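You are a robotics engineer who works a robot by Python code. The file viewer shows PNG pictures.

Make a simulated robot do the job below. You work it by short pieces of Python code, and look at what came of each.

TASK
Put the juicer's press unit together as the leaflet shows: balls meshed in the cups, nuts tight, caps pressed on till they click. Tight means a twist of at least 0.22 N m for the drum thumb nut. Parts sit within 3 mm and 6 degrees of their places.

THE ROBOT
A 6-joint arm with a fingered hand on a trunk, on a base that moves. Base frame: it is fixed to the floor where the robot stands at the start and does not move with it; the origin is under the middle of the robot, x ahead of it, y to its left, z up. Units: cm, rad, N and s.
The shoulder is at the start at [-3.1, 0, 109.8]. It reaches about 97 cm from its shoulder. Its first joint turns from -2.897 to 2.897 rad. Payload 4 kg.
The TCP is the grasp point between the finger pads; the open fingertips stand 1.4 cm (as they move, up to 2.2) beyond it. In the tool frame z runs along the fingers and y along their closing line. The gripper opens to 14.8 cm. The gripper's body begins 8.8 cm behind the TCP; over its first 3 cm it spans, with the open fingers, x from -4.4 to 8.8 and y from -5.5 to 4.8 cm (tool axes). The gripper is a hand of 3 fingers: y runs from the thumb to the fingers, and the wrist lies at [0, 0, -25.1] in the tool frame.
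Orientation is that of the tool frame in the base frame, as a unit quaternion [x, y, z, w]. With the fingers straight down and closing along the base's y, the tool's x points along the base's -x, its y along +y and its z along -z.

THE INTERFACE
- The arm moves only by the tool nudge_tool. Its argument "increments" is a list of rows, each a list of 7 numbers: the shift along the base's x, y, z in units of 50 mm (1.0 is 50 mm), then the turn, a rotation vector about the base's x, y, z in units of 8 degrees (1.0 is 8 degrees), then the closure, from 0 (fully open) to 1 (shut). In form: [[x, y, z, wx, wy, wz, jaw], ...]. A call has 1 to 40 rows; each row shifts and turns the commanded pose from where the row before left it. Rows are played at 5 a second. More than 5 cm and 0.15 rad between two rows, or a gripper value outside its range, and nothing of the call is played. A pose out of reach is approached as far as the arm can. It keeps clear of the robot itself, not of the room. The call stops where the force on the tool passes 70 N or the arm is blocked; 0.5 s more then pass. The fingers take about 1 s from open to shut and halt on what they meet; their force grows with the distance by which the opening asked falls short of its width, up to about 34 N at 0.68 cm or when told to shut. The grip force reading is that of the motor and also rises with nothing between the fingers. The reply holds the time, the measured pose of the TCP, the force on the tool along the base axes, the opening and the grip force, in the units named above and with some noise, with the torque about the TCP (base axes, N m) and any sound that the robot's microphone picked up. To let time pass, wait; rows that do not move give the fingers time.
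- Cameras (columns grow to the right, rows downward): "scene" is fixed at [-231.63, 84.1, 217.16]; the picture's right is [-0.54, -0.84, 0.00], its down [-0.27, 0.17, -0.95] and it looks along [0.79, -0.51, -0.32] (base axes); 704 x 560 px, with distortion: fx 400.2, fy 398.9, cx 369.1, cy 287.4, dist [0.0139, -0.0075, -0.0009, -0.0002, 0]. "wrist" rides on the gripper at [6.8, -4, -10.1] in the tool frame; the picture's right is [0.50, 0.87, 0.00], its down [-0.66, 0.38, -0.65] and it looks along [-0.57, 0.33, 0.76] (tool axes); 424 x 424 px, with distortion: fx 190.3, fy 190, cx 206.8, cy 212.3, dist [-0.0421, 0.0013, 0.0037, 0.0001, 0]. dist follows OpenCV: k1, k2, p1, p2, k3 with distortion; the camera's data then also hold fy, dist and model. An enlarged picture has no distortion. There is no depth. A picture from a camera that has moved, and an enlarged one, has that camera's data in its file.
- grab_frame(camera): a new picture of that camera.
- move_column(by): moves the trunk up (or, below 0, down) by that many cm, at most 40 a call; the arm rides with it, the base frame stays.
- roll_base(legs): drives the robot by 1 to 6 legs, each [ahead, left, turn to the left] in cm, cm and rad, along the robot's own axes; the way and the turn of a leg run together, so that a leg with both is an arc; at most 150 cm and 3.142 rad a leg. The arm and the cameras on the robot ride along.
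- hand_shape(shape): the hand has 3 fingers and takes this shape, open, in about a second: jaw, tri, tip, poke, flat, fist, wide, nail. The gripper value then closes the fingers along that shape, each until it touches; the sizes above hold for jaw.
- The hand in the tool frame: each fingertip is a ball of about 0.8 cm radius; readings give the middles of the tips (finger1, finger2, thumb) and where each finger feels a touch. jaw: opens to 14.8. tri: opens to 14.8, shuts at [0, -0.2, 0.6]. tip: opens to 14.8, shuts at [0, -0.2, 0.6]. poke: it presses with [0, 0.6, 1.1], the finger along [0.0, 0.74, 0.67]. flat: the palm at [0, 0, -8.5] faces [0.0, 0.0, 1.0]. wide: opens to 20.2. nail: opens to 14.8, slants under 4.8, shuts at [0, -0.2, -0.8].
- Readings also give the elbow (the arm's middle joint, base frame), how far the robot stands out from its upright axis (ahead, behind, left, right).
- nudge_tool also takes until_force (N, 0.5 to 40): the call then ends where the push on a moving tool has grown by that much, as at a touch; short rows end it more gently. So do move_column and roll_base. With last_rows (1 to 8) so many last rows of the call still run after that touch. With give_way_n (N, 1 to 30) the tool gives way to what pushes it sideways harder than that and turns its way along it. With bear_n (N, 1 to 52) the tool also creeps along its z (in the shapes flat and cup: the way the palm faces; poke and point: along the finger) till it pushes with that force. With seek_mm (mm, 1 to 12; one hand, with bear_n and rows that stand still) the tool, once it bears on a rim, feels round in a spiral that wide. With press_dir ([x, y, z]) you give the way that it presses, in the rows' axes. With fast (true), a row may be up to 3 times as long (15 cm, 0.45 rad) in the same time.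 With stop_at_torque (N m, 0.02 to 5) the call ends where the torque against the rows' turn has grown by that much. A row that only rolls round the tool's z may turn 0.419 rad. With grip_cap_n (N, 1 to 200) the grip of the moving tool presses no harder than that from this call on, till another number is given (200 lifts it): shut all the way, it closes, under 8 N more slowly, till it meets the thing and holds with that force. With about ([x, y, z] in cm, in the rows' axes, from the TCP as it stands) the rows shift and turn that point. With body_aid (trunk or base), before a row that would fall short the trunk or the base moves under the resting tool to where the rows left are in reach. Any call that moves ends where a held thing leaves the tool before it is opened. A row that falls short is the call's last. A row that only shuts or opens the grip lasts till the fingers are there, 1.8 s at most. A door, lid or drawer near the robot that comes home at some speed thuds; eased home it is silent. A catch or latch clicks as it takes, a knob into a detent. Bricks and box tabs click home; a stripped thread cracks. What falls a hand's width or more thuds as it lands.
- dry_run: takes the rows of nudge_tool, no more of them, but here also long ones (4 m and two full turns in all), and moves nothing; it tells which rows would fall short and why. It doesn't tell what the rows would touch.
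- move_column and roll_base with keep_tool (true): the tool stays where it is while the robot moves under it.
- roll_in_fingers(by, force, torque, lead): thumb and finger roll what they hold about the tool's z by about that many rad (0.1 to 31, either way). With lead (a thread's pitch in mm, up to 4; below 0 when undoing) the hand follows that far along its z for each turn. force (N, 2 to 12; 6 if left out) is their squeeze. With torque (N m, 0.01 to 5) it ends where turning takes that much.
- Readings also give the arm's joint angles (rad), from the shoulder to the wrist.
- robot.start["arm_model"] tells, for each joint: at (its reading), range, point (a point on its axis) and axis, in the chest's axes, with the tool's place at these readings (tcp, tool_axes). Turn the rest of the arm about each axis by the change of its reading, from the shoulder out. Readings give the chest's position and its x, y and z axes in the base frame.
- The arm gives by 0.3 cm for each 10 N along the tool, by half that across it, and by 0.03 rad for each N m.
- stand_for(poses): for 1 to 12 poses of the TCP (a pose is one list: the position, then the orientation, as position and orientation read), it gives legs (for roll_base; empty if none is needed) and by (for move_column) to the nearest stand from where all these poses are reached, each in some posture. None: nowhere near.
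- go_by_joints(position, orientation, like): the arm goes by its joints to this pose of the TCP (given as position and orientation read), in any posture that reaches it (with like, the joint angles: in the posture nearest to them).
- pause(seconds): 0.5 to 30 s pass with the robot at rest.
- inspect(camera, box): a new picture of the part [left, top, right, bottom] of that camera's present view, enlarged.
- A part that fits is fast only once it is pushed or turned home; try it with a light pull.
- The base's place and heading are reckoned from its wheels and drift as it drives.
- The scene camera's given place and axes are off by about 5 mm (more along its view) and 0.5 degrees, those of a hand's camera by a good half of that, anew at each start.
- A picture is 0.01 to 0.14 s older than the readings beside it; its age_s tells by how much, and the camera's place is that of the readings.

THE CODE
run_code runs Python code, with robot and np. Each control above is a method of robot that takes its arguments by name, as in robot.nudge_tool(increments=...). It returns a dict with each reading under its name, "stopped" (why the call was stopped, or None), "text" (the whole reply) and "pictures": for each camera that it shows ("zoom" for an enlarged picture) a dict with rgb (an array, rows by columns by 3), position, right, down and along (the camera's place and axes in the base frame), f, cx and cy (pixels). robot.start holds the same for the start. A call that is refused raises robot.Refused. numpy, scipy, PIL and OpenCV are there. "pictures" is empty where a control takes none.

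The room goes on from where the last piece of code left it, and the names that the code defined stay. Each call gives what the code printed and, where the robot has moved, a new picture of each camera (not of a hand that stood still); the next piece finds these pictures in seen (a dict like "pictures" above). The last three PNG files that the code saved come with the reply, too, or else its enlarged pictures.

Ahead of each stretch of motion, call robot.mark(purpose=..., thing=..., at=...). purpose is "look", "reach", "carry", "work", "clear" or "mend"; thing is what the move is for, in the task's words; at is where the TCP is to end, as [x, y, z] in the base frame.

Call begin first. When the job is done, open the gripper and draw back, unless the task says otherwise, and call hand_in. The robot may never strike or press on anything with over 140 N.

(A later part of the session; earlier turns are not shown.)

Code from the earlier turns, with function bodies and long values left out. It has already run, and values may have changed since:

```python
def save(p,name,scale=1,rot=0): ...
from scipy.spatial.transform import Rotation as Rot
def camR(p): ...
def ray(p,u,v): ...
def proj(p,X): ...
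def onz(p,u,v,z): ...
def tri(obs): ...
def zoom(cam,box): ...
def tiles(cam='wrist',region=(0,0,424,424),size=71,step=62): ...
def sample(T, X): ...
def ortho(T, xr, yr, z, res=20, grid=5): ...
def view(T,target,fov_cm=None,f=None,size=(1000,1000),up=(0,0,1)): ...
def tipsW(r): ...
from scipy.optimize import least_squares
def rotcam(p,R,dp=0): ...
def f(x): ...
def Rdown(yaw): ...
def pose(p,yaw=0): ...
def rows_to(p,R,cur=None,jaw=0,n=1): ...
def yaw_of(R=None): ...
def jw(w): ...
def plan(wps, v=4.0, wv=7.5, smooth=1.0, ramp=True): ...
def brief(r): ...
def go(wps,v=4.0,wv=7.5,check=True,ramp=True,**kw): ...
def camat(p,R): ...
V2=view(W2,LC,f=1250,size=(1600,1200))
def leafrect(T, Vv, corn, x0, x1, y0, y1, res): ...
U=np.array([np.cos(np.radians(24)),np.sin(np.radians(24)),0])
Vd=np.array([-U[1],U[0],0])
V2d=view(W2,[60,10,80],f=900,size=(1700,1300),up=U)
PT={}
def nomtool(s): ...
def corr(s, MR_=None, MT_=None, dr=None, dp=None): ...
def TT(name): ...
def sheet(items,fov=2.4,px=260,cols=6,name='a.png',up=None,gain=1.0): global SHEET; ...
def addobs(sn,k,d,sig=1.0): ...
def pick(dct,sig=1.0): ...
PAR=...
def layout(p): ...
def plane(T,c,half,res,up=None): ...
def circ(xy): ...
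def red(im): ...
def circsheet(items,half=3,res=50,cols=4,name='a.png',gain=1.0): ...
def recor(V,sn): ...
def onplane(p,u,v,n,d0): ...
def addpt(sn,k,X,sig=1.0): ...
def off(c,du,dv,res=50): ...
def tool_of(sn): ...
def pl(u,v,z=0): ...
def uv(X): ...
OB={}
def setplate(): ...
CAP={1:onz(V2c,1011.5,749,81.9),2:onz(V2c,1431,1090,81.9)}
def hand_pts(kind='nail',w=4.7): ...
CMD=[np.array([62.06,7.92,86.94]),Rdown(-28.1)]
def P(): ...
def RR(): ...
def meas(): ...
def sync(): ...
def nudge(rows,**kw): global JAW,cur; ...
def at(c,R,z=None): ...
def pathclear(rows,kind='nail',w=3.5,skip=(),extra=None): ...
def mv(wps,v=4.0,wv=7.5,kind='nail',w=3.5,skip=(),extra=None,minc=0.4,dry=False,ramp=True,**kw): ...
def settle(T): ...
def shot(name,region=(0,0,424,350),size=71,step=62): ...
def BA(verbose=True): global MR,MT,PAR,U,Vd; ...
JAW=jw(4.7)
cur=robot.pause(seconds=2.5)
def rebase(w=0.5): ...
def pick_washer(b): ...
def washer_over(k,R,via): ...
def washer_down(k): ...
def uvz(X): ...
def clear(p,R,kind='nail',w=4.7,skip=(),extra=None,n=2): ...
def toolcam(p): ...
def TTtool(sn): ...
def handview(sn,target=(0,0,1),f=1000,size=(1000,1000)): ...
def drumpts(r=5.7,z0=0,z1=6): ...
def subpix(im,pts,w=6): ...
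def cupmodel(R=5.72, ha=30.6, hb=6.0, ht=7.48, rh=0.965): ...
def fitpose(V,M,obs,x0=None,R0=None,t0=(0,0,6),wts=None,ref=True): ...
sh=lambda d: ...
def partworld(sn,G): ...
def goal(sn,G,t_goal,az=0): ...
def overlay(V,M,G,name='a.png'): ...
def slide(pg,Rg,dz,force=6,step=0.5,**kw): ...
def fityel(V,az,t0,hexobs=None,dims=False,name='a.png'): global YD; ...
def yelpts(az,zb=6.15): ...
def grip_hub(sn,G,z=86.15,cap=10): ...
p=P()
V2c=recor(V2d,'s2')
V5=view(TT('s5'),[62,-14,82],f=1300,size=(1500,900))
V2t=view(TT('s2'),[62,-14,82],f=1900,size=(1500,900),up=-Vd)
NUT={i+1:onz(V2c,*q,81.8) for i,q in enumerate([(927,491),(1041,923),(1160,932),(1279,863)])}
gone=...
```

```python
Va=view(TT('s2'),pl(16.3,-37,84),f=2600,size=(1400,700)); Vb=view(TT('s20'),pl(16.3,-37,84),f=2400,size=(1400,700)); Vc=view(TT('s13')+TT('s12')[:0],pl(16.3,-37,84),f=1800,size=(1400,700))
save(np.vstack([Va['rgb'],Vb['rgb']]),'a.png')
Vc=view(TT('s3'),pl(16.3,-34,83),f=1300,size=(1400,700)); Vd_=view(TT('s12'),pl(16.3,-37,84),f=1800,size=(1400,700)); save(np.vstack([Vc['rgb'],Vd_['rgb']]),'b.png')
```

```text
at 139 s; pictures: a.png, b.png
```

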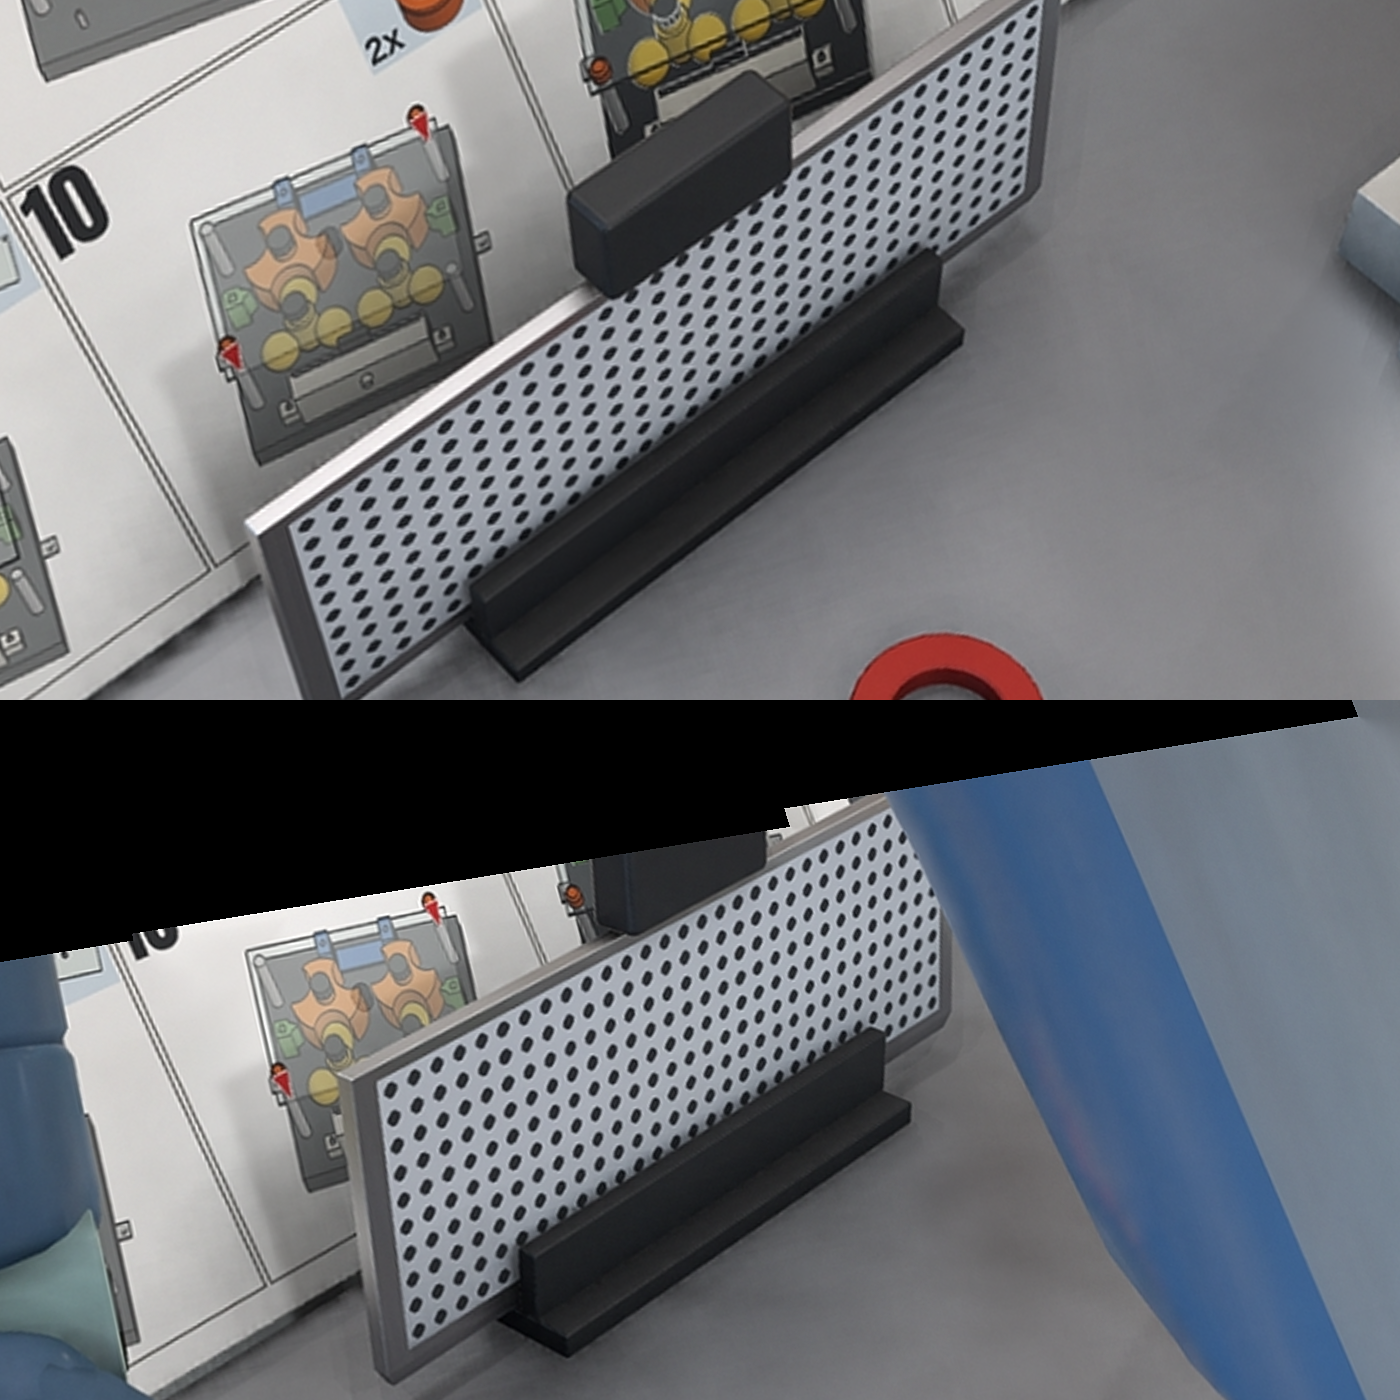

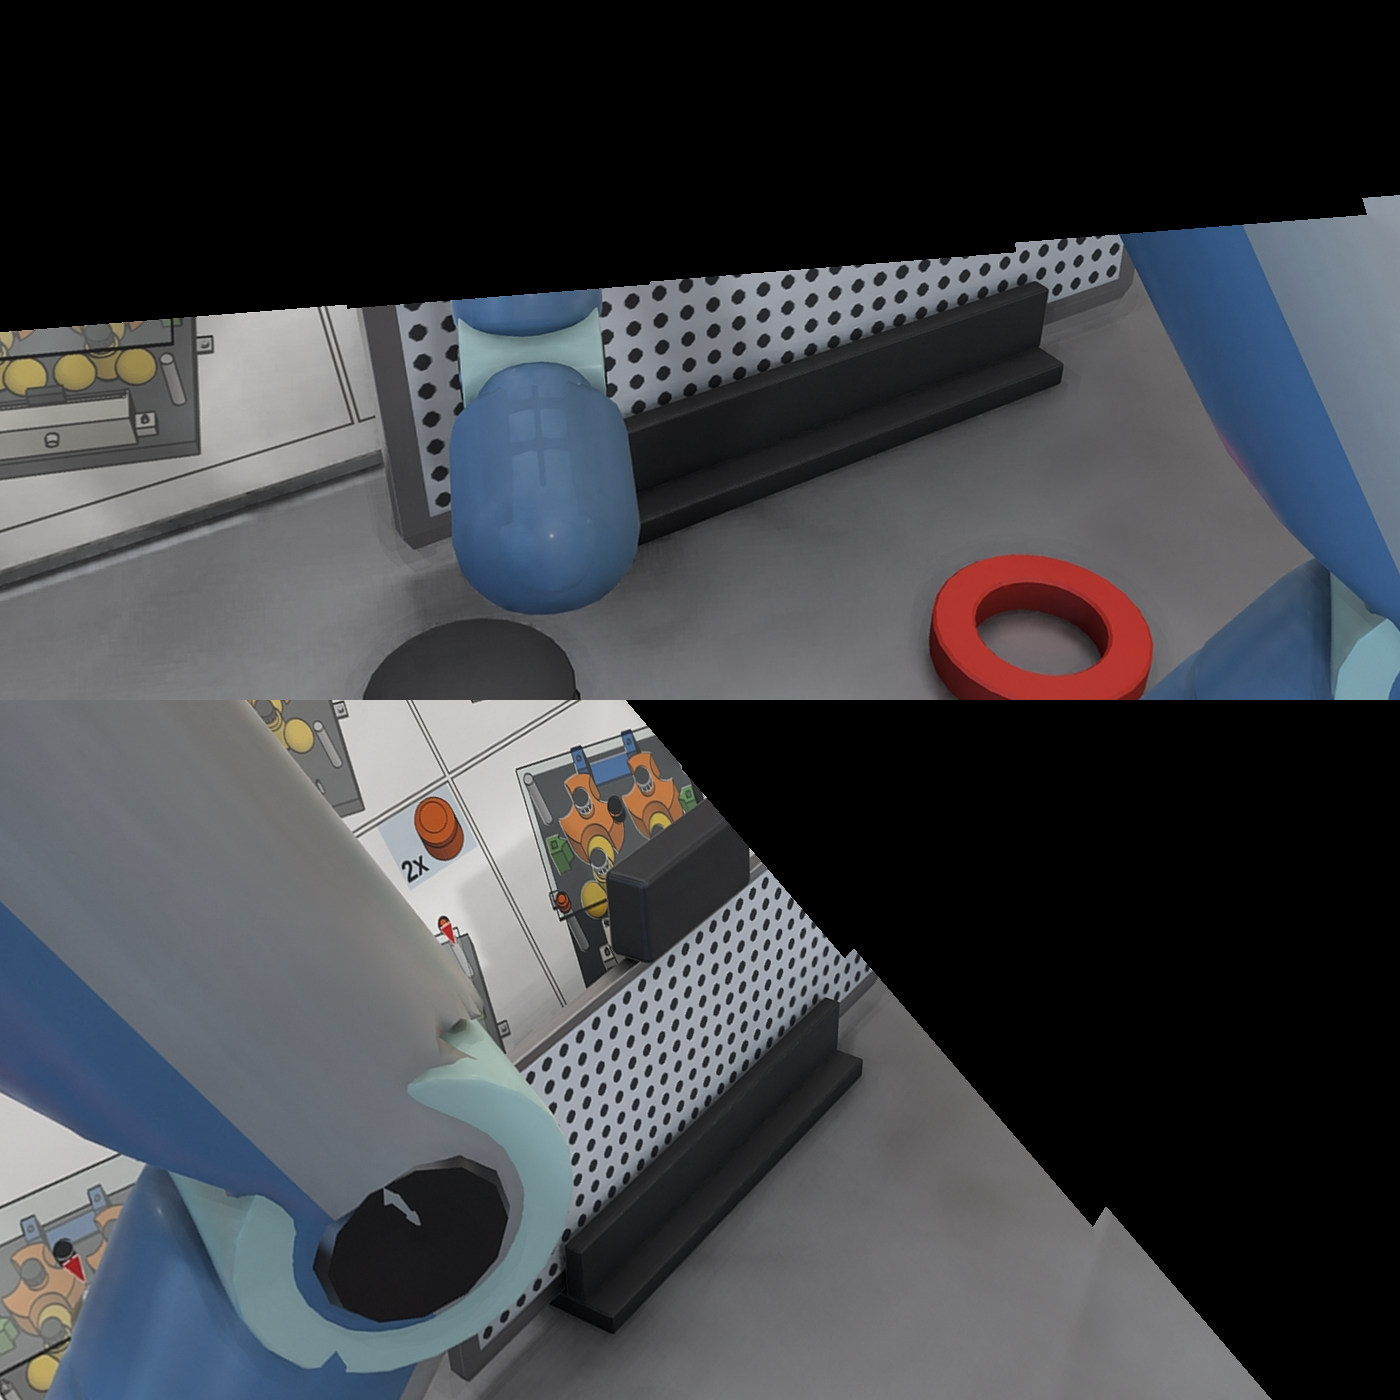

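```python
for nm,ob in [('TLfront',[(Va,259,536),(Vb,353,381)]),('TLback',[(Va,246,523),(Vb,339,375)]),('BLfront',[(Vb,391,684),(Vc,413,548),(Vd_,468,680)]),('footL',[(Va,519,681),(Vb,568,657),(Vd_,613,633)]),('footR',[(Va,963,343),(Vb,910,421),(Vc,1061,380)]),('handle bl',[(Va,614,297),(Vb,636,235),(Vd_,650,262)]),('handle tl front',[(Va,604,230),(Vd_,643,183)]),('handle tl back',[(Va,567,196),(Vd_,608,172)]),('handle tr front',[(Va,790,101),(Vd_,748,96)])]:
    X,e=tri(ob); print(nm,X.round(2),uvz(X),np.round(e,2))
V2L=recor(V2,'s2')
for z in(86.9,): print(uvz(onz(V2L,1153,778,z)),uvz(onz(V2L,1008,818,88.8)))
OB['sieve']=(*pl(16.4,-37.0)[:2],PAR['th'],0.3,9.6,87.0); OB['sieveh']=(*pl(16.4,-37)[:2],PAR['th'],0.7,2.6,89.0); OB['sievef']=(*pl(16.4,-37)[:2],PAR['th'],1.6,6.1,82.0)
i=1;print([(y,)+clear([*NUT[i][:2],80.25],Rdown(y),w=4.2,skip=('nut1',),n=1)[0] for y in range(-120,31,10)])
```

```text
TLfront [73.5  11.07 87.45] [ 16.59 -27.49  87.45] [0.01 0.01]
TLback [73.81 11.23 87.45] [ 16.93 -27.47  87.45] [0. 0.]
BLfront [73.42 10.82 80.51] [ 16.41 -27.69  80.51] [0.03 0.02 0.05]
footL [73.38  7.07 79.93] [ 14.88 -31.11  79.93] [0.02 0.03 0.05]
footR [78.11 -3.87 79.98] [ 14.85 -43.03  79.98] [0.02 0.05 0.05]
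handle bl [76.29  4.07 87.59] [ 16.35 -35.03  87.59] [0.01 0.04 0.05]
handle tl front [76.16  4.25 89.83] [ 16.31 -34.8   89.83] [0.04 0.04]
handle tl back [77.05  4.64 89.81] [ 17.27 -34.81  89.81] [0.02 0.02]
handle tr front [77.58  0.48 90.21] [ 16.1  -38.84  90.21] [0.06 0.06]
[ 16.94 -47.02  86.9 ] [ 16.98 -39.68  88.8 ]
[(-120, -0.03, 'sieve'), (-110, 0.81, 'sieve'), (-100, 0.65, 'postRF'), (-90, 0.15, 'postRF'), (-80, 0.55, 'postRF'), (-70, 0.47, 'sievef'), (-60, -0.14, 'sievef'), (-50, -0.85, 'sieve'), (-40, -1.38, 'sieve'), (-30, -1.39, 'sieve'), (-20, -1.36, 'sieve'), (-10, -0.96, 'sieve'), (0, -0.03, 'sieve'), (10, 0.81, 'sieve'), (20, 1.62, 'sieve'), (30, 1.99, 'sievef')]
at 139 s; pictures: none, as the robot has not moved
```

```python
OB['sieve']=(*pl(16.7,-37.0)[:2],PAR['th'],0.3,9.6,87.5); OB['sieveh']=(*pl(16.75,-37)[:2],PAR['th'],0.6,2.3,90.0); OB['sievef']=(*pl(16.5,-37.05)[:2],PAR['th'],1.7,6.1,82.0)
c=NUT[1]; R=Rdown(27); p=P(); OB.pop('nut1')
robot.mark(purpose='reach',thing='thumb nut',at=[c[0],c[1],80.25])
mv([((p[0],p[1],94.3),None),((50,17.5,96),Rdown(-18)),((64,9.5,95.5),Rdown(22)),((c[0]-0.7,c[1]-0.3,89),R),((c[0],c[1],84),R),((c[0],c[1],80.3),R,jw(4.3))],v=4,w=4.7,skip=('shRN','dRN','dRNh'))
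shot('n1',[(172,172,243,243)])
nudge([[0,0,0,0,0,0,1.0]],grip_cap_n=4); print(cur['fingertips'])
shot('n1g',[(150,160,270,260)])
save(np.hstack([handview('n1',(0,0,-0.7),f=2200,size=(800,800))['rgb'],handview('n1g',(0,0,-0.7),f=2200,size=(800,800))['rgb']]),'a.png')
```

```text
clear [(1.53, 'dRF', [45.5, 21.6, 91.3]), (1.96, 'sieve', [68.4, 9.5, 80.3]), (2.05, 'postRF', [57.4, 13.3, 95.7])] rows 14
t 142.1 p [68.56, 9.57, 80.3] yaw 27.0 tilt [-0.004 -0.001] F [0.3, -1.1, 1.2] T [-0.02, 0.02, 0.0] w 4.16 g 0.1  
    joints allow a turn about the tool's z of: [5.236, -0.698]
    meas-cmd [0.14 0.07 0.  ] [-0.05  0.22 -0.04]
t 143.4 p [68.54, 9.57, 80.34] yaw 26.8 tilt [-0.002  0.001] F [-0.2, 0.2, 0.1] T [0.0, -0.06, 0.02] w 2.99 g 2.8  
    mean force: [0.07, 0.14, 0.42]
    touch: [[1.45, 0.8, -0.84], [-1.27, 0.84, -0.82], [0.03, -1.68, -0.8]]
    joints allow a turn about the tool's z of: [5.236, -0.698]
    meas-cmd [0.12 0.07 0.04] [ 0.08  0.14 -0.18]
[[2.07, 1.1, -0.97], [-1.96, 1.04, -0.74], [0.0, -2.31, -0.74]]
at 143 s; pictures: scene, wrist, a.png
```

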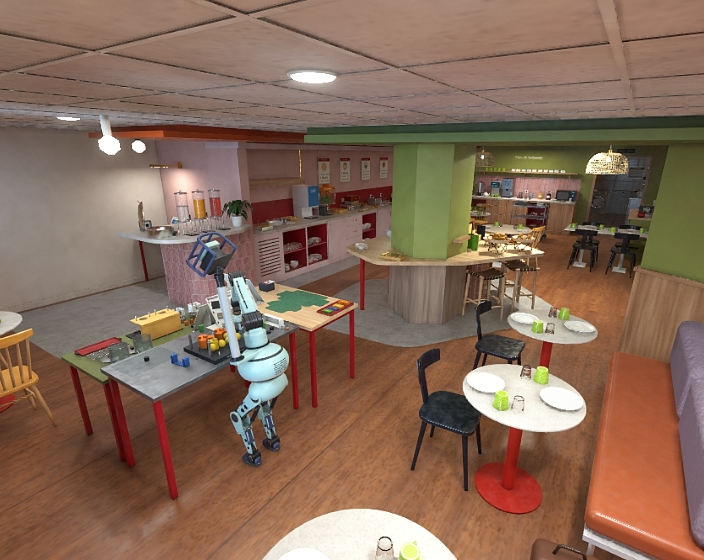

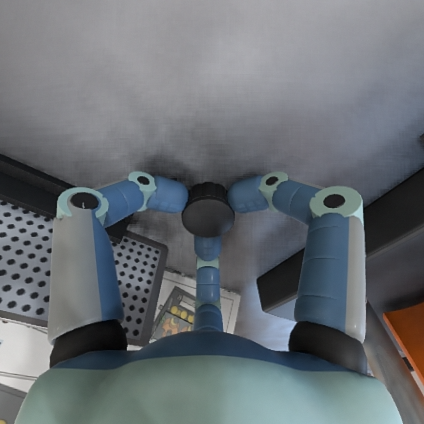

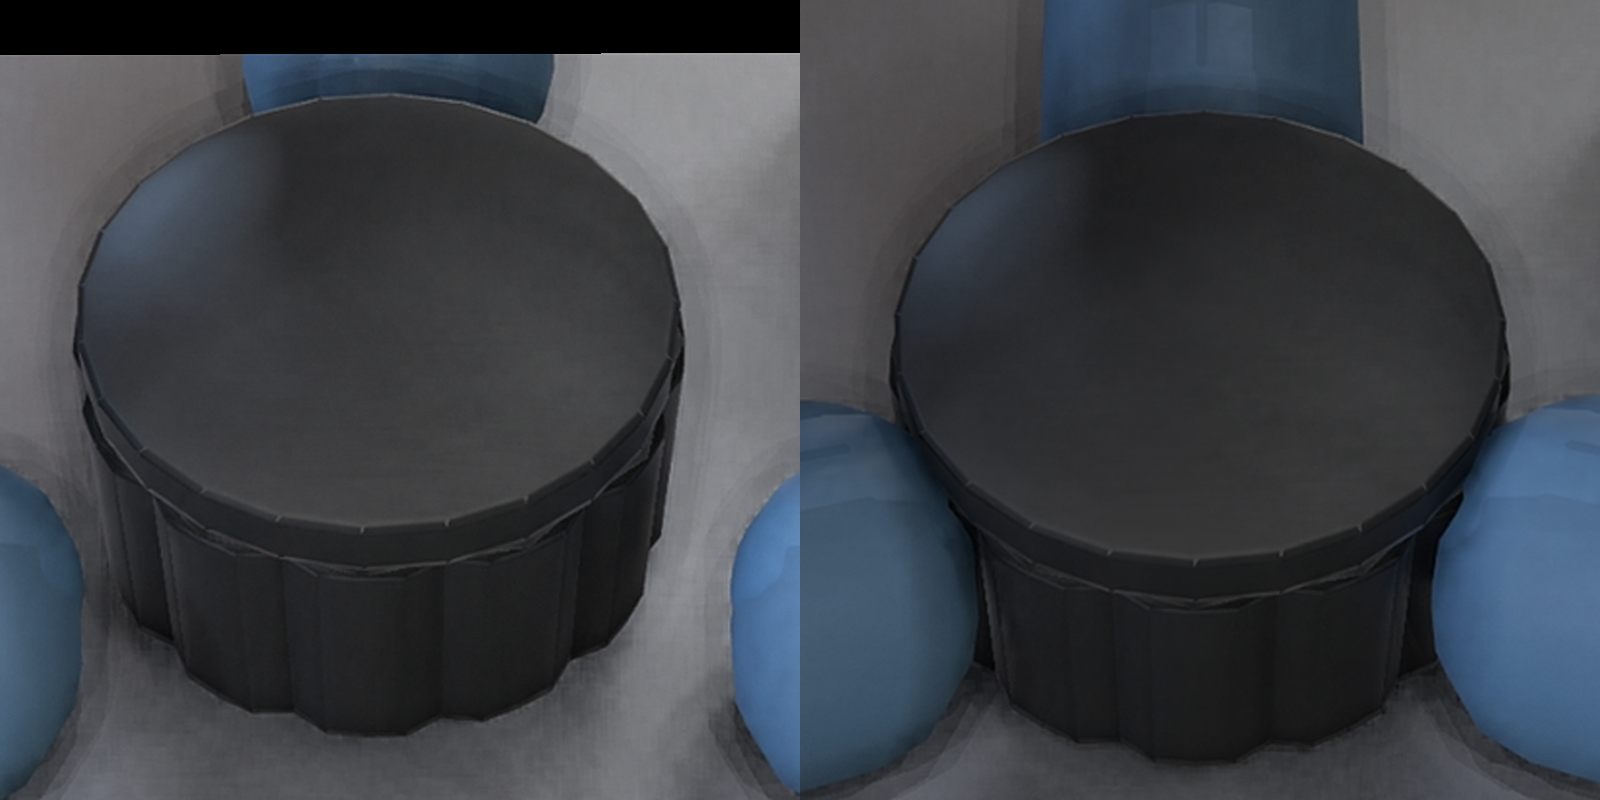

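```python
rebase(0.5); p=P(); s=PT['shRF']; R=Rdown(40)
robot.mark(purpose='carry',thing='thumb nut',at=[s[0],s[1],92.5])
NX=np.array([[0,0,-0.6,1.0]])
mv([((p[0],p[1],82),None),((p[0]-1,p[1]-0.5,90),None),((63,11,97.5),Rdown(31)),((56,22,97),R),((s[0],s[1],95.3),R),((s[0],s[1],93.9),R)],v=3,wv=6,w=3.0,extra=NX,skip=('shRF',))
def plate_tiles(ks,R=None,p=None):
    cam=camat(P() if p is None else p,R or RR()); out=[]
    for k in ks:
        X=PT[k] if isinstance(k,str) else k
        if (X-cam['position'])@cam['along']<2: continue
        q=proj(cam,X)
        if 2<q[0]<422 and 2<q[1]<335:
            x=int(np.clip(q[0]-35,0,353));y=int(np.clip(q[1]-35,0,353)); out.append((x,y,x+71,y+71))
    return out
def reg(sn,ks=None,extra=[(150,150,270,260)],cols=6,name='b.png'):
    ks=ks or list(layout(PAR)); cam=camat(P(),RR())
    vis=[k for k in ks if plate_tiles([k])]
    shot(sn,plate_tiles(vis)+extra); sheet([(sn,k) for k in vis],cols=cols,name=name)
reg('n1h')
save(np.hstack([handview('n1g',(0,0,-0.2),f=2000,size=(800,900))['rgb'],handview('n1h',(0,0,-0.2),f=2000,size=(800,900))['rgb']]),'a.png')
```

```text
clear [(1.22, 'postRF', [59.5, 16.5, 97.3]), (1.8, 'dRFh', [54.7, 25.5, 93.9]), (2.2, 'sieve', [68.5, 9.5, 81.1])] rows 14
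t 146.7 p [54.7, 25.33, 94.01] yaw 39.9 tilt [-0.001 -0.003] F [-0.4, -0.4, 0.0] T [0.03, 0.0, -0.01] w 2.97 g 3.3  
    touch: [[1.43, 0.72, -0.82], [-1.26, 0.58, -0.79], [-0.03, -1.8, -0.75]]
    joints allow a turn about the tool's z of: [4.887, -0.873]
    meas-cmd [-0.01 -0.12  0.11] [-0.15  0.07 -0.12]
at 147 s; pictures: scene, wrist, b.png, a.png
```

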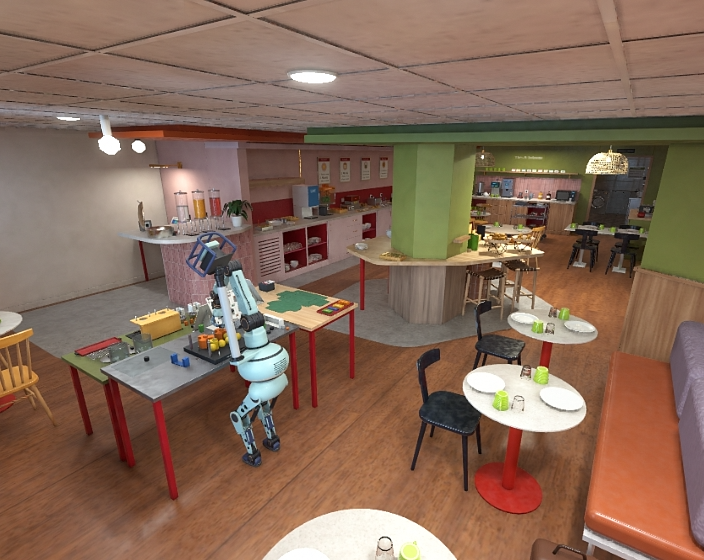

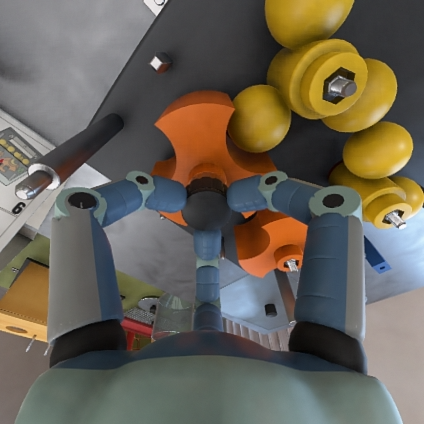

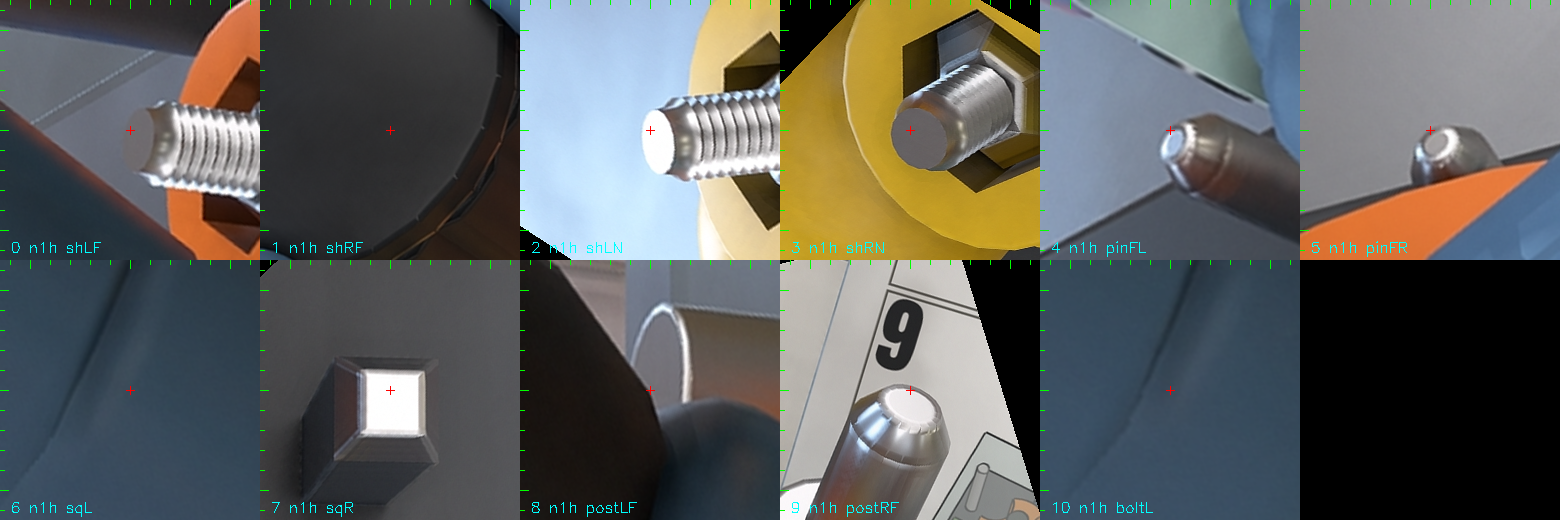

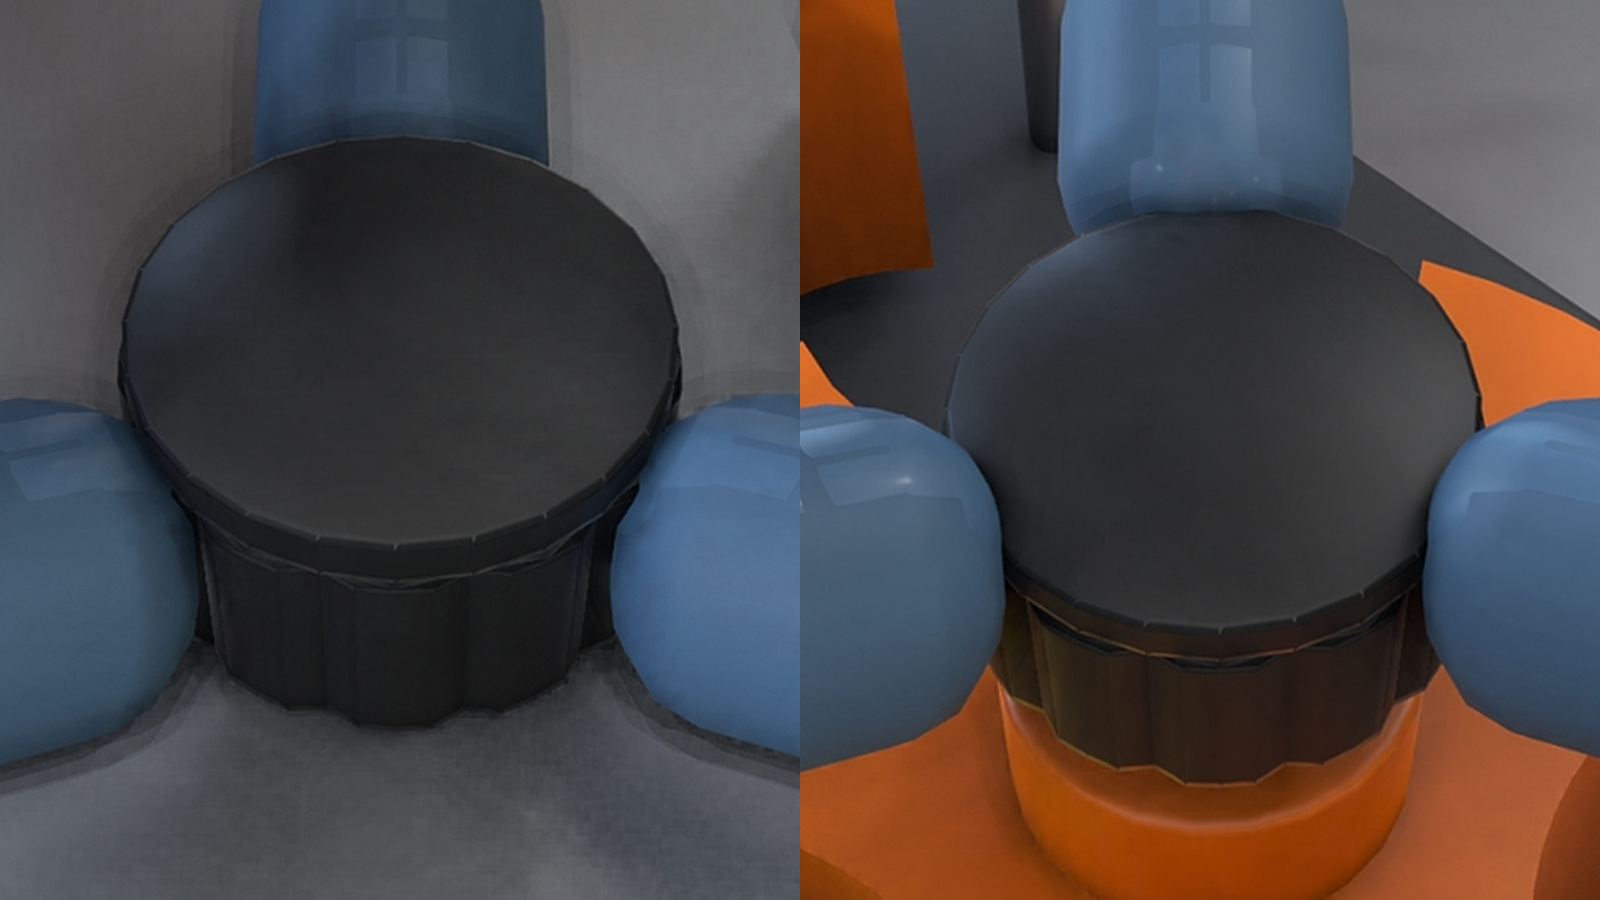

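```python
pick({0:(138,141),2:(658,141),3:(919,139),4:(1175,145),5:(1441,144),7:(392,403),9:(910,406)}); BA(False)
def fitdisc(V,pts,r=1.6,t0=(0,0,-1.2),tiltsig=None,verbose=True):
    D=np.array([ray(V,*q) for q in pts]); o=V['position']
    def f(x):
        n=Rot.from_rotvec([x[0],x[1],0]).apply([0,0,-1]); t=(x[2:5]-o)@n/(D@n); X=o+D*t[:,None]
        e=list((np.linalg.norm(X-x[2:5],axis=1)-r)/0.008)
        if tiltsig: e+=list(x[:2]/np.radians(tiltsig))
        return np.array(e)
    s=least_squares(f,np.r_[0,0,t0]); sd=np.sqrt(np.diag(np.linalg.inv(s.jac.T@s.jac)))
    if verbose: print('tilt',np.degrees(s.x[:2]).round(1),np.degrees(sd[:2]).round(1),'c',s.x[2:].round(3),sd[2:].round(3),'res',s.fun.round(1))
    return Rot.from_rotvec([s.x[0],s.x[1],0]).apply([0,0,-1]),s.x[2:5]
Ha=handview('n1g',(0,0,-0.2),f=2000,size=(800,900)); Hb=handview('n1h',(0,0,-0.2),f=2000,size=(800,900))
n0,c0=fitdisc(Ha,[(406,136),(473,140),(535,158),(590,190),(636,228),(665,274),(677,326),(672,384),(649,438),(607,483),(547,517),(474,540),(395,550),(317,541),(246,516),(187,479),(124,321),(139,270),(170,222),(216,184),(273,156),(338,139)])
n1,c1=fitdisc(Hb,[(281,235),(338,217),(520,232),(574,252),(623,291),(664,342),(678,397),(625,556),(562,596),(497,623),(420,633),(344,627),(272,602),(147,408),(158,356),(188,307),(229,266)])
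p,M=tool_of('n1h'); 
for n,c,sn in((n0,c0,'n1g'),(n1,c1,'n1h')):
    p,M=tool_of(sn); print(sn,'top',(p+M@c).round(2),'bottom',(p+M@(c-1.72*n)).round(2),'axis',np.degrees((M@n)[:2]).round(1))
print(PT['shRF'])
```

```text
MR deg [ 0.26 -0.07  0.31] [0.03 0.03 0.08] MT [ 0.326 -0.1   -0.083] [0.032 0.031 0.061] rms 0.018 worst [(0.042, ('s0', 'sqR')), (0.062, ('s0', 'pinFL')), (0.073, ('s0', 'postRF'))]
x0,y0,th 47.34 29.65 23.5 [0.034 0.032 0.001]
tilt [-0.2 -0.8] [0.2 0.2] c [ 0.309 -0.175 -1.774] [0.014 0.007 0.017] res [-2.7  0.7  1.2 -1.   1.   0.4 -1.1 -0.8  1.2  1.3 -0.8 -1.6  0.3  0.3
  0.1  1.  -1.6 -0.9  1.1  1.2  0.6 -0.1]
tilt [-1.7 -2.1] [0.3 0.3] c [ 0.309 -0.271 -1.116] [0.016 0.009 0.021] res [ 1.5  1.  -3.8  1.1  0.1  2.3 -1.1  1.4 -2.1 -0.4 -0.4  1.   1.  -1.
 -0.2 -0.9  0.5]
n1g top [68.11  8.95 82.01] bottom [68.12  8.97 80.29] axis [-0.4 -0.5]
n1h top [54.56 24.96 94.97] bottom [54.57 25.03 93.25] axis [-0.4 -2.5]
[54.73081985 25.44010069 92.92087031]
at 147 s; pictures: none, as the robot has not moved
```

```python
pa=[(406,136),(473,140),(535,158),(590,190),(636,228),(665,274),(677,326),(672,384),(649,438),(607,483),(547,517),(474,540),(395,550),(317,541),(246,516),(187,479),(124,321),(139,270),(170,222),(216,184),(273,156),(338,139)]
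pb=[(281,235),(338,217),(520,232),(574,252),(623,291),(664,342),(678,397),(625,556),(562,596),(497,623),(420,633),(344,627),(272,602),(147,408),(158,356),(188,307),(229,266)]
for V,pp,sn in((Ha,pa,'n1g'),(Hb,pb,'n1h')):
    n,c=fitdisc(V,pp,r=1.66); p,M=tool_of(sn); print(sn,'top',(p+M@c).round(2),'bottom',(p+M@(c-1.72*n)).round(2),'axis',np.degrees((M@n)[:2]).round(1),'tool',p.round(2))
```

```text
tilt [-0.2 -0.8] [0.2 0.2] c [ 0.053 -0.028 -1.459] [0.014 0.007 0.017] res [-2.8  0.8  1.2 -1.1  1.   0.4 -1.2 -0.9  1.2  1.4 -0.8 -1.6  0.3  0.3
  0.1  1.1 -1.7 -0.9  1.2  1.2  0.6 -0.1]
n1g top [68.27  9.2  81.69] bottom [68.28  9.21 79.97] axis [-0.4 -0.5] tool [68.3   9.25 80.23]
tilt [-1.7 -2.1] [0.3 0.3] c [ 0.054 -0.128 -0.776] [0.016 0.009 0.021] res [ 1.6  1.  -4.   1.2  0.1  2.3 -1.1  1.5 -2.2 -0.4 -0.4  1.   1.  -1.1
 -0.3 -1.   0.5]
n1h top [54.67 25.23 94.62] bottom [54.68 25.31 92.91] axis [-0.4 -2.5] tool [54.62 25.36 93.85]
at 147 s; pictures: none, as the robot has not moved
```

```python
rows=[[0.05/5,0.12/5,0,0,0,0,1.0]]+[[0,0,-0.2/5,0,0,0,1.0]]*9
nudge(rows,until_force=2.5); print(cur['fingertips'])
shot('n1p',[(150,140,270,260)]); Hc=handview('n1p',(0,0,-0.2),f=2000,size=(800,900)); save(Hc,'a.png')
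```

```text
t 148.5 p [54.7, 25.58, 93.16] yaw 39.9 tilt [-0.001 -0.003] F [0.4, 1.7, -0.5] T [-0.03, 0.03, -0.03] w 2.95 g 3.9 STOP stopped in row 7: the force on the tool changed by as much as was asked; the commanded pose now lies on the row's line, as far along as the tool got
    touch: [[1.35, 0.76, -0.88], [-1.38, 0.65, -0.72], [0.01, -1.67, -0.79]]
    joints allow a turn about the tool's z of: [4.887, -0.873]
    stopped in row 7: the force on the tool changed by as much as was asked; the commanded pose now lies on the row's line, as far along as the tool got
[[1.96, 1.07, -0.76], [-1.91, 1.02, -0.85], [-0.02, -2.27, -0.86]]
at 149 s; pictures: scene, wrist, a.png
```

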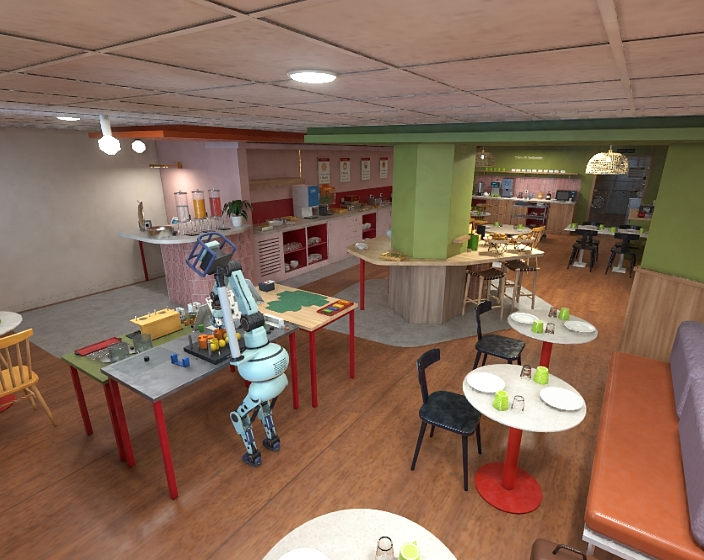

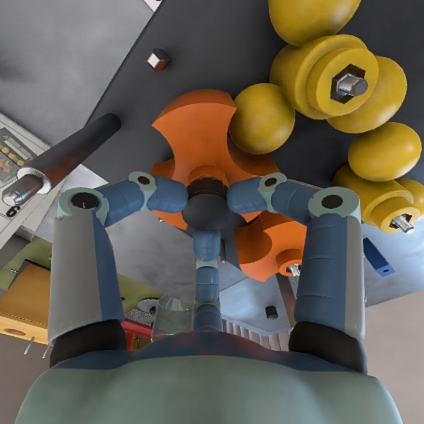

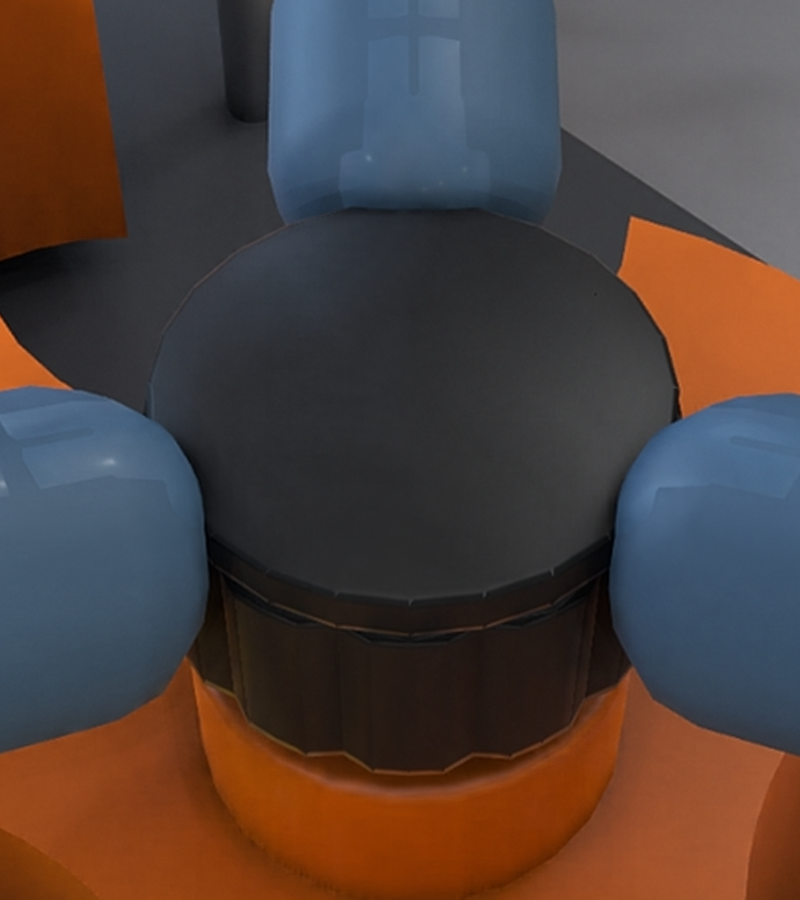

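```python
p=P(); robot.mark(purpose='work',thing='thumb nut',at=[s[0],s[1],92.0])
nudge([[0,0,0,0,0,0,jw(3.9)],[0,0,-0.65/5,0,0,0,jw(3.9)]])
shot('n1q',[(150,140,270,260)])
def roll(**kw):
    global cur,JAW
    cur=robot.roll_in_fingers(**kw); brief(cur); sync(); JAW=jw(cur['grip_width']); print(cur['fingertips'],cur['joint angles'] if 'joint angles' in cur else '')
roll(by=6.28,torque=0.3,lead=1.25,force=6)
shot('n1r',[(150,140,270,260)])
save(np.hstack([handview(k,(0,0,-0.2),f=2000,size=(800,900))['rgb'] for k in('n1q','n1r')]),'a.png')
```

```text
t 150.0 p [54.72, 25.53, 92.45] yaw 39.9 tilt [-0.002 -0.001] F [-0.4, 0.9, 0.3] T [0.0, 0.05, -0.03] w 3.92 g 0.0  
    joints allow a turn about the tool's z of: [4.887, -0.873]
    meas-cmd [ 0.02 -0.05 -0.06] [ 0.11  0.04 -0.  ]
t 169.4 p [54.78, 25.39, 92.28] yaw -139.7 tilt [0.002 0.001] F [-0.5, 0.0, -0.6] T [-0.01, 0.0, 0.01] w 4.01 g 0.0  
    mean force: [0.15, 0.0, 0.12]
    fingers rolled: 6.283
    strokes: 3
[[2.47, 1.43, -0.84], [-2.37, 1.45, -0.82], [0.0, -2.83, -0.97]] [0.134, 0.246, 0.0, 2.105, 0.037, 0.637, 1.119]
at 169 s; pictures: scene, wrist, a.png
```

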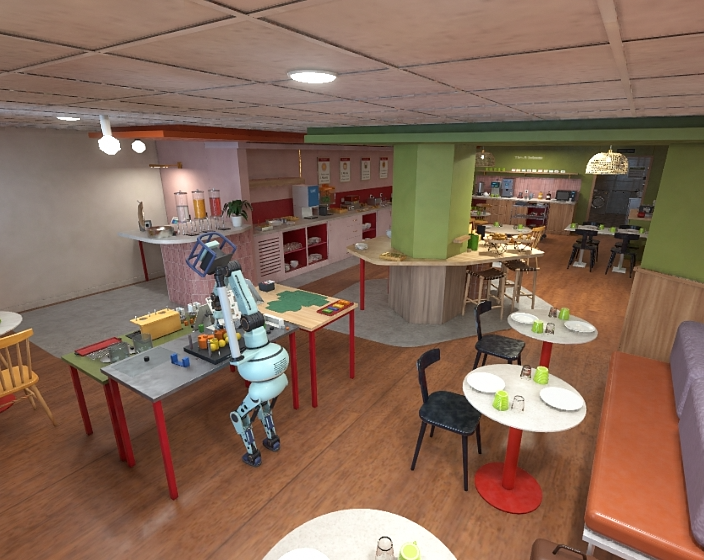

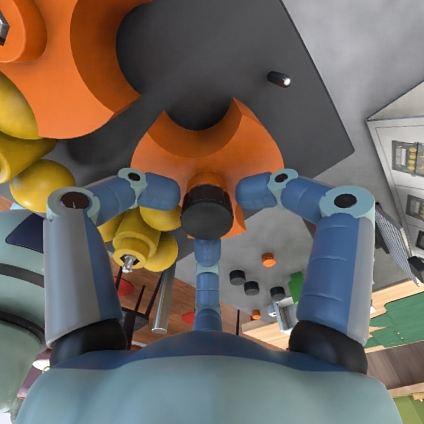

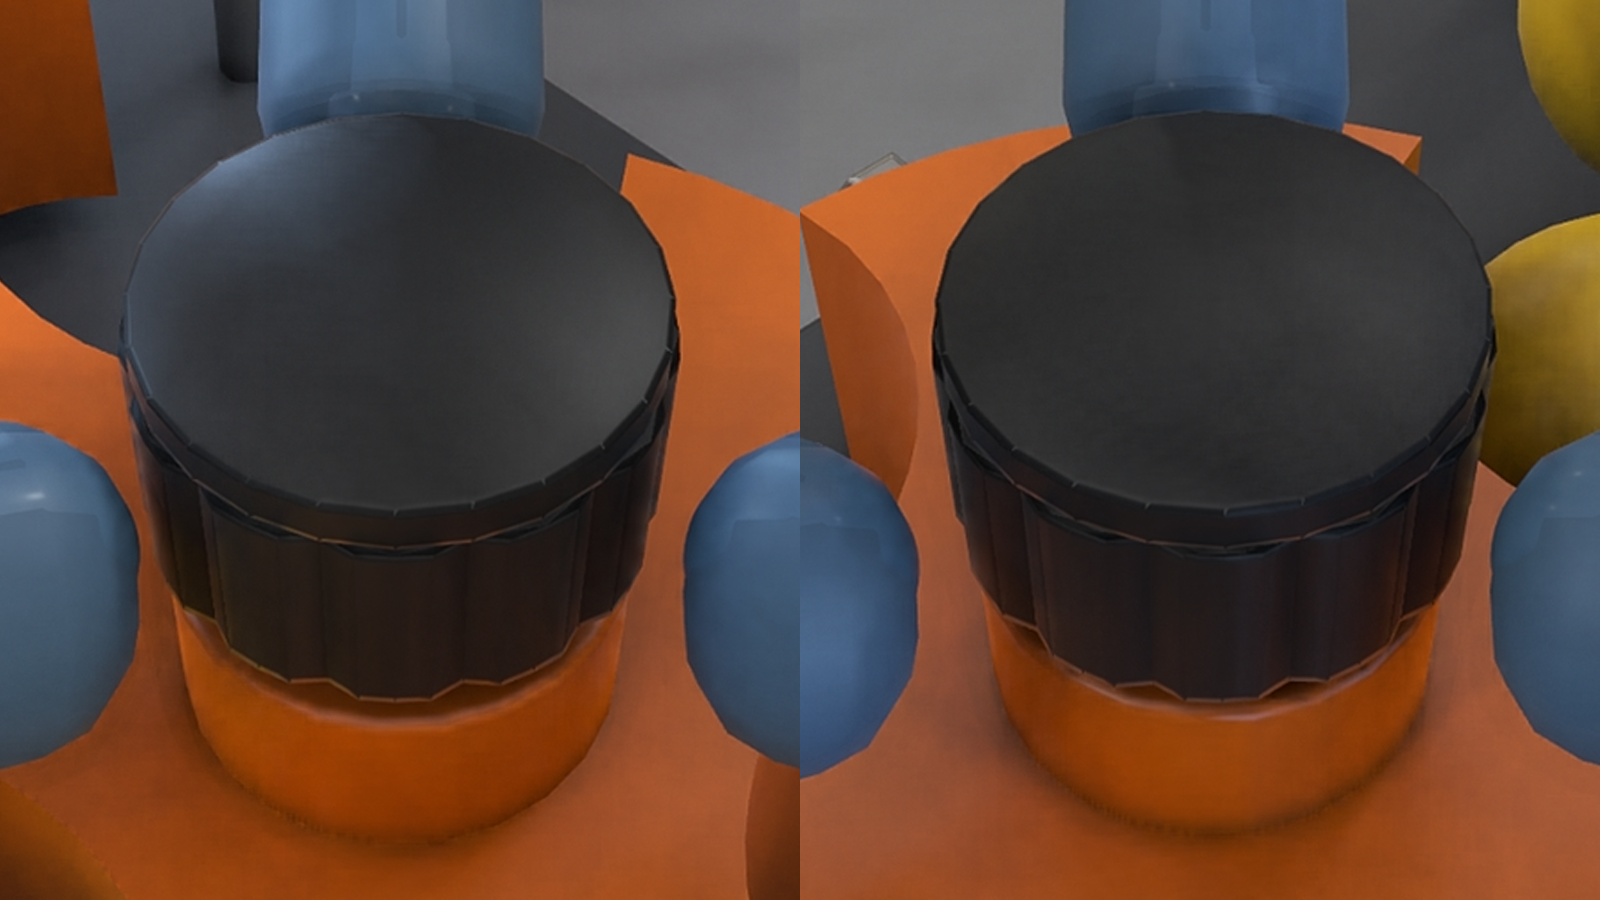

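```python
def j7(): return cur['joint angles'][-1]
def rollrows(ang,jaw):
    # ang>0: clockwise from above
    n=int(np.ceil(abs(ang)/0.415)); w=np.ones(n+1); w[0]=w[-1]=0.5
    if n<3: w=np.ones(n)
    z=RR().apply([0,0,1]); return [[0,0,0,*(z*np.degrees(ang*x/w.sum())/8),jaw] for x in w]
def q_nudge(rows,**kw):
    global cur,JAW
    p0,R0=P(),RR()
    cur=robot.nudge_tool(increments=rows,**kw); JAW=rows[-1][6]
    for r in rows:
        CMD[0]=CMD[0]+5*np.array(r[:3]); CMD[1]=Rot.from_rotvec(np.radians(8*np.array(r[3:6])))*CMD[1]
    if cur['stopped']: CMD[1]=Rdown(yaw_of(meas()[1]))
    print('t',cur['time_s'],cur['position'],'j7',j7(),'F',cur['contact_force'],'T',cur['wrist_torque'],'w',cur['grip_width'],'g',cur['grip_force'],cur['stopped'] or '', [l for l in cur['text'].split('\n') if 'heard' in l or 'short' in l])
    return cur
def stroke(cap=5,lim=2.85,torque=0.1):
    a=lim-j7()
    q_nudge([[0,0,0,0,0,0,1.0]]+rollrows(a,1.0),grip_cap_n=cap,stop_at_torque=torque)
    return cur['stopped']
def back(to=-2.85,dz=-0.11):
    q_nudge([[0,0,0,0,0,0,jw(4.0)]]+rollrows(to-j7(),jw(4.0))+[[0,0,dz/5,0,0,0,jw(4.0)]])
st=stroke()
if not st: back(dz=-0.04); st=stroke()
shot('n1s',[(150,140,270,260)]); save(handview('n1s',(0,0,-0.2),f=2000,size=(800,900)),'a.png')
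```

```text
t 172.1 [54.81, 25.45, 92.3] j7 2.85 F [-2.3, -1.4, 0.1] T [-0.01, -0.04, 0.04] w 2.92 g 4.7  []
t 176.3 [54.78, 25.41, 92.44] j7 -2.843 F [-0.4, 1.1, 0.4] T [-0.05, -0.01, 0.04] w 3.92 g 0.1  []
t 180.3 [54.78, 25.33, 92.28] j7 2.845 F [-0.7, -0.1, -0.3] T [-0.01, 0.0, 0.06] w 3.15 g 3.4  []
at 180 s; pictures: scene, wrist, a.png
```

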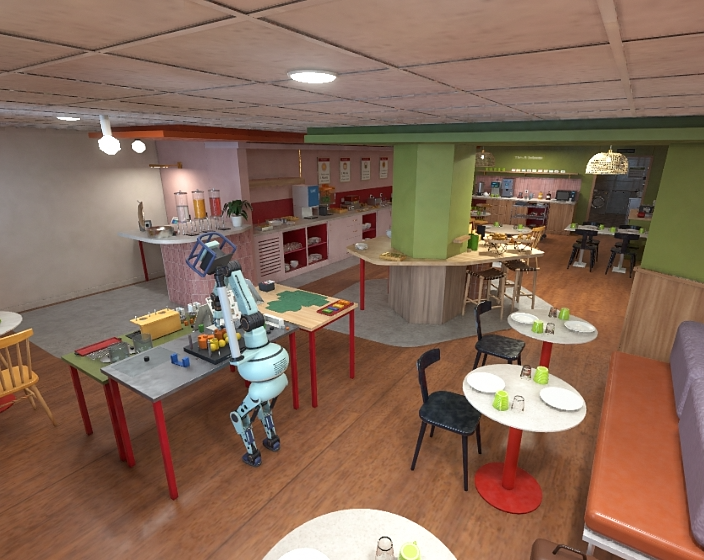

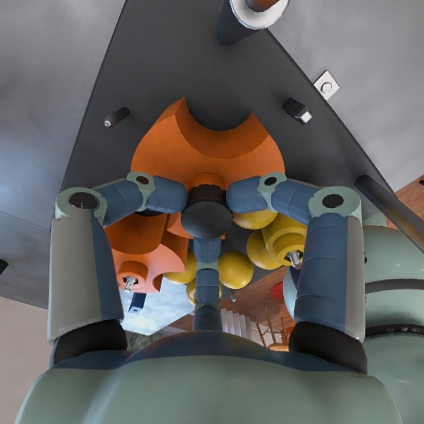

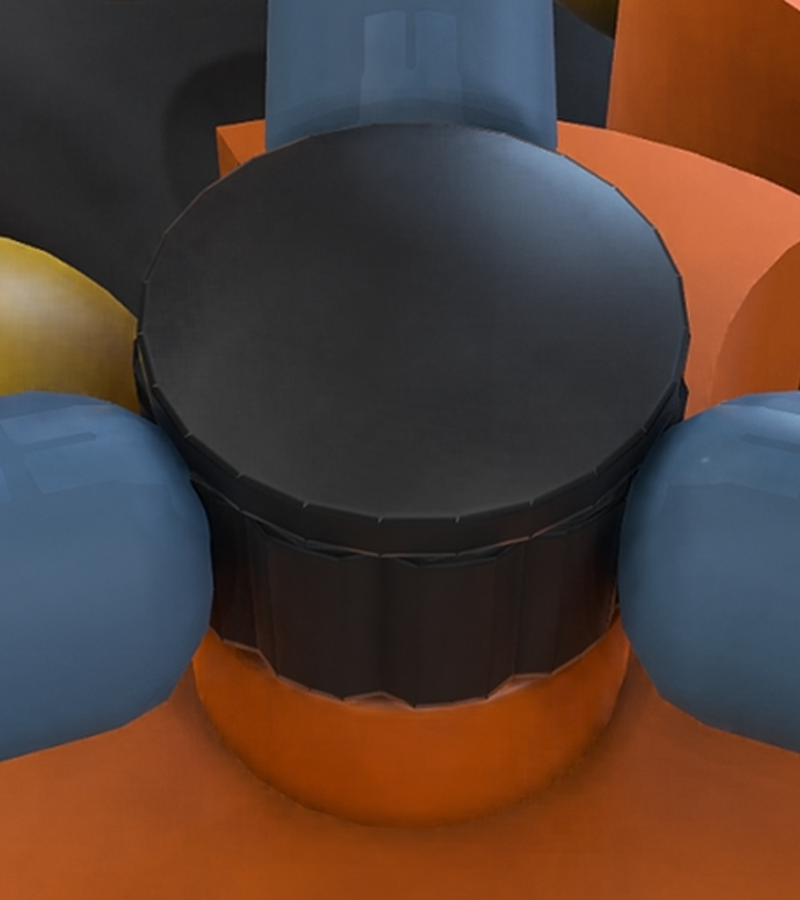

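```python
back(dz=-0.12); st=stroke(cap=6)
shot('n1s',[(150,140,270,260)]); save(handview('n1s',(0,0,-0.2),f=2000,size=(800,900)),'a.png')
```

```text
t 184.6 [54.81, 25.32, 92.26] j7 -2.855 F [0.1, -0.4, -0.6] T [0.02, 0.01, -0.01] w 3.97 g 0.0  []
t 188.4 [54.66, 25.39, 92.06] j7 2.85 F [-1.4, -2.3, -0.2] T [0.01, 0.0, 0.04] w 2.96 g 6.4  []
at 188 s; pictures: scene, wrist, a.png
```

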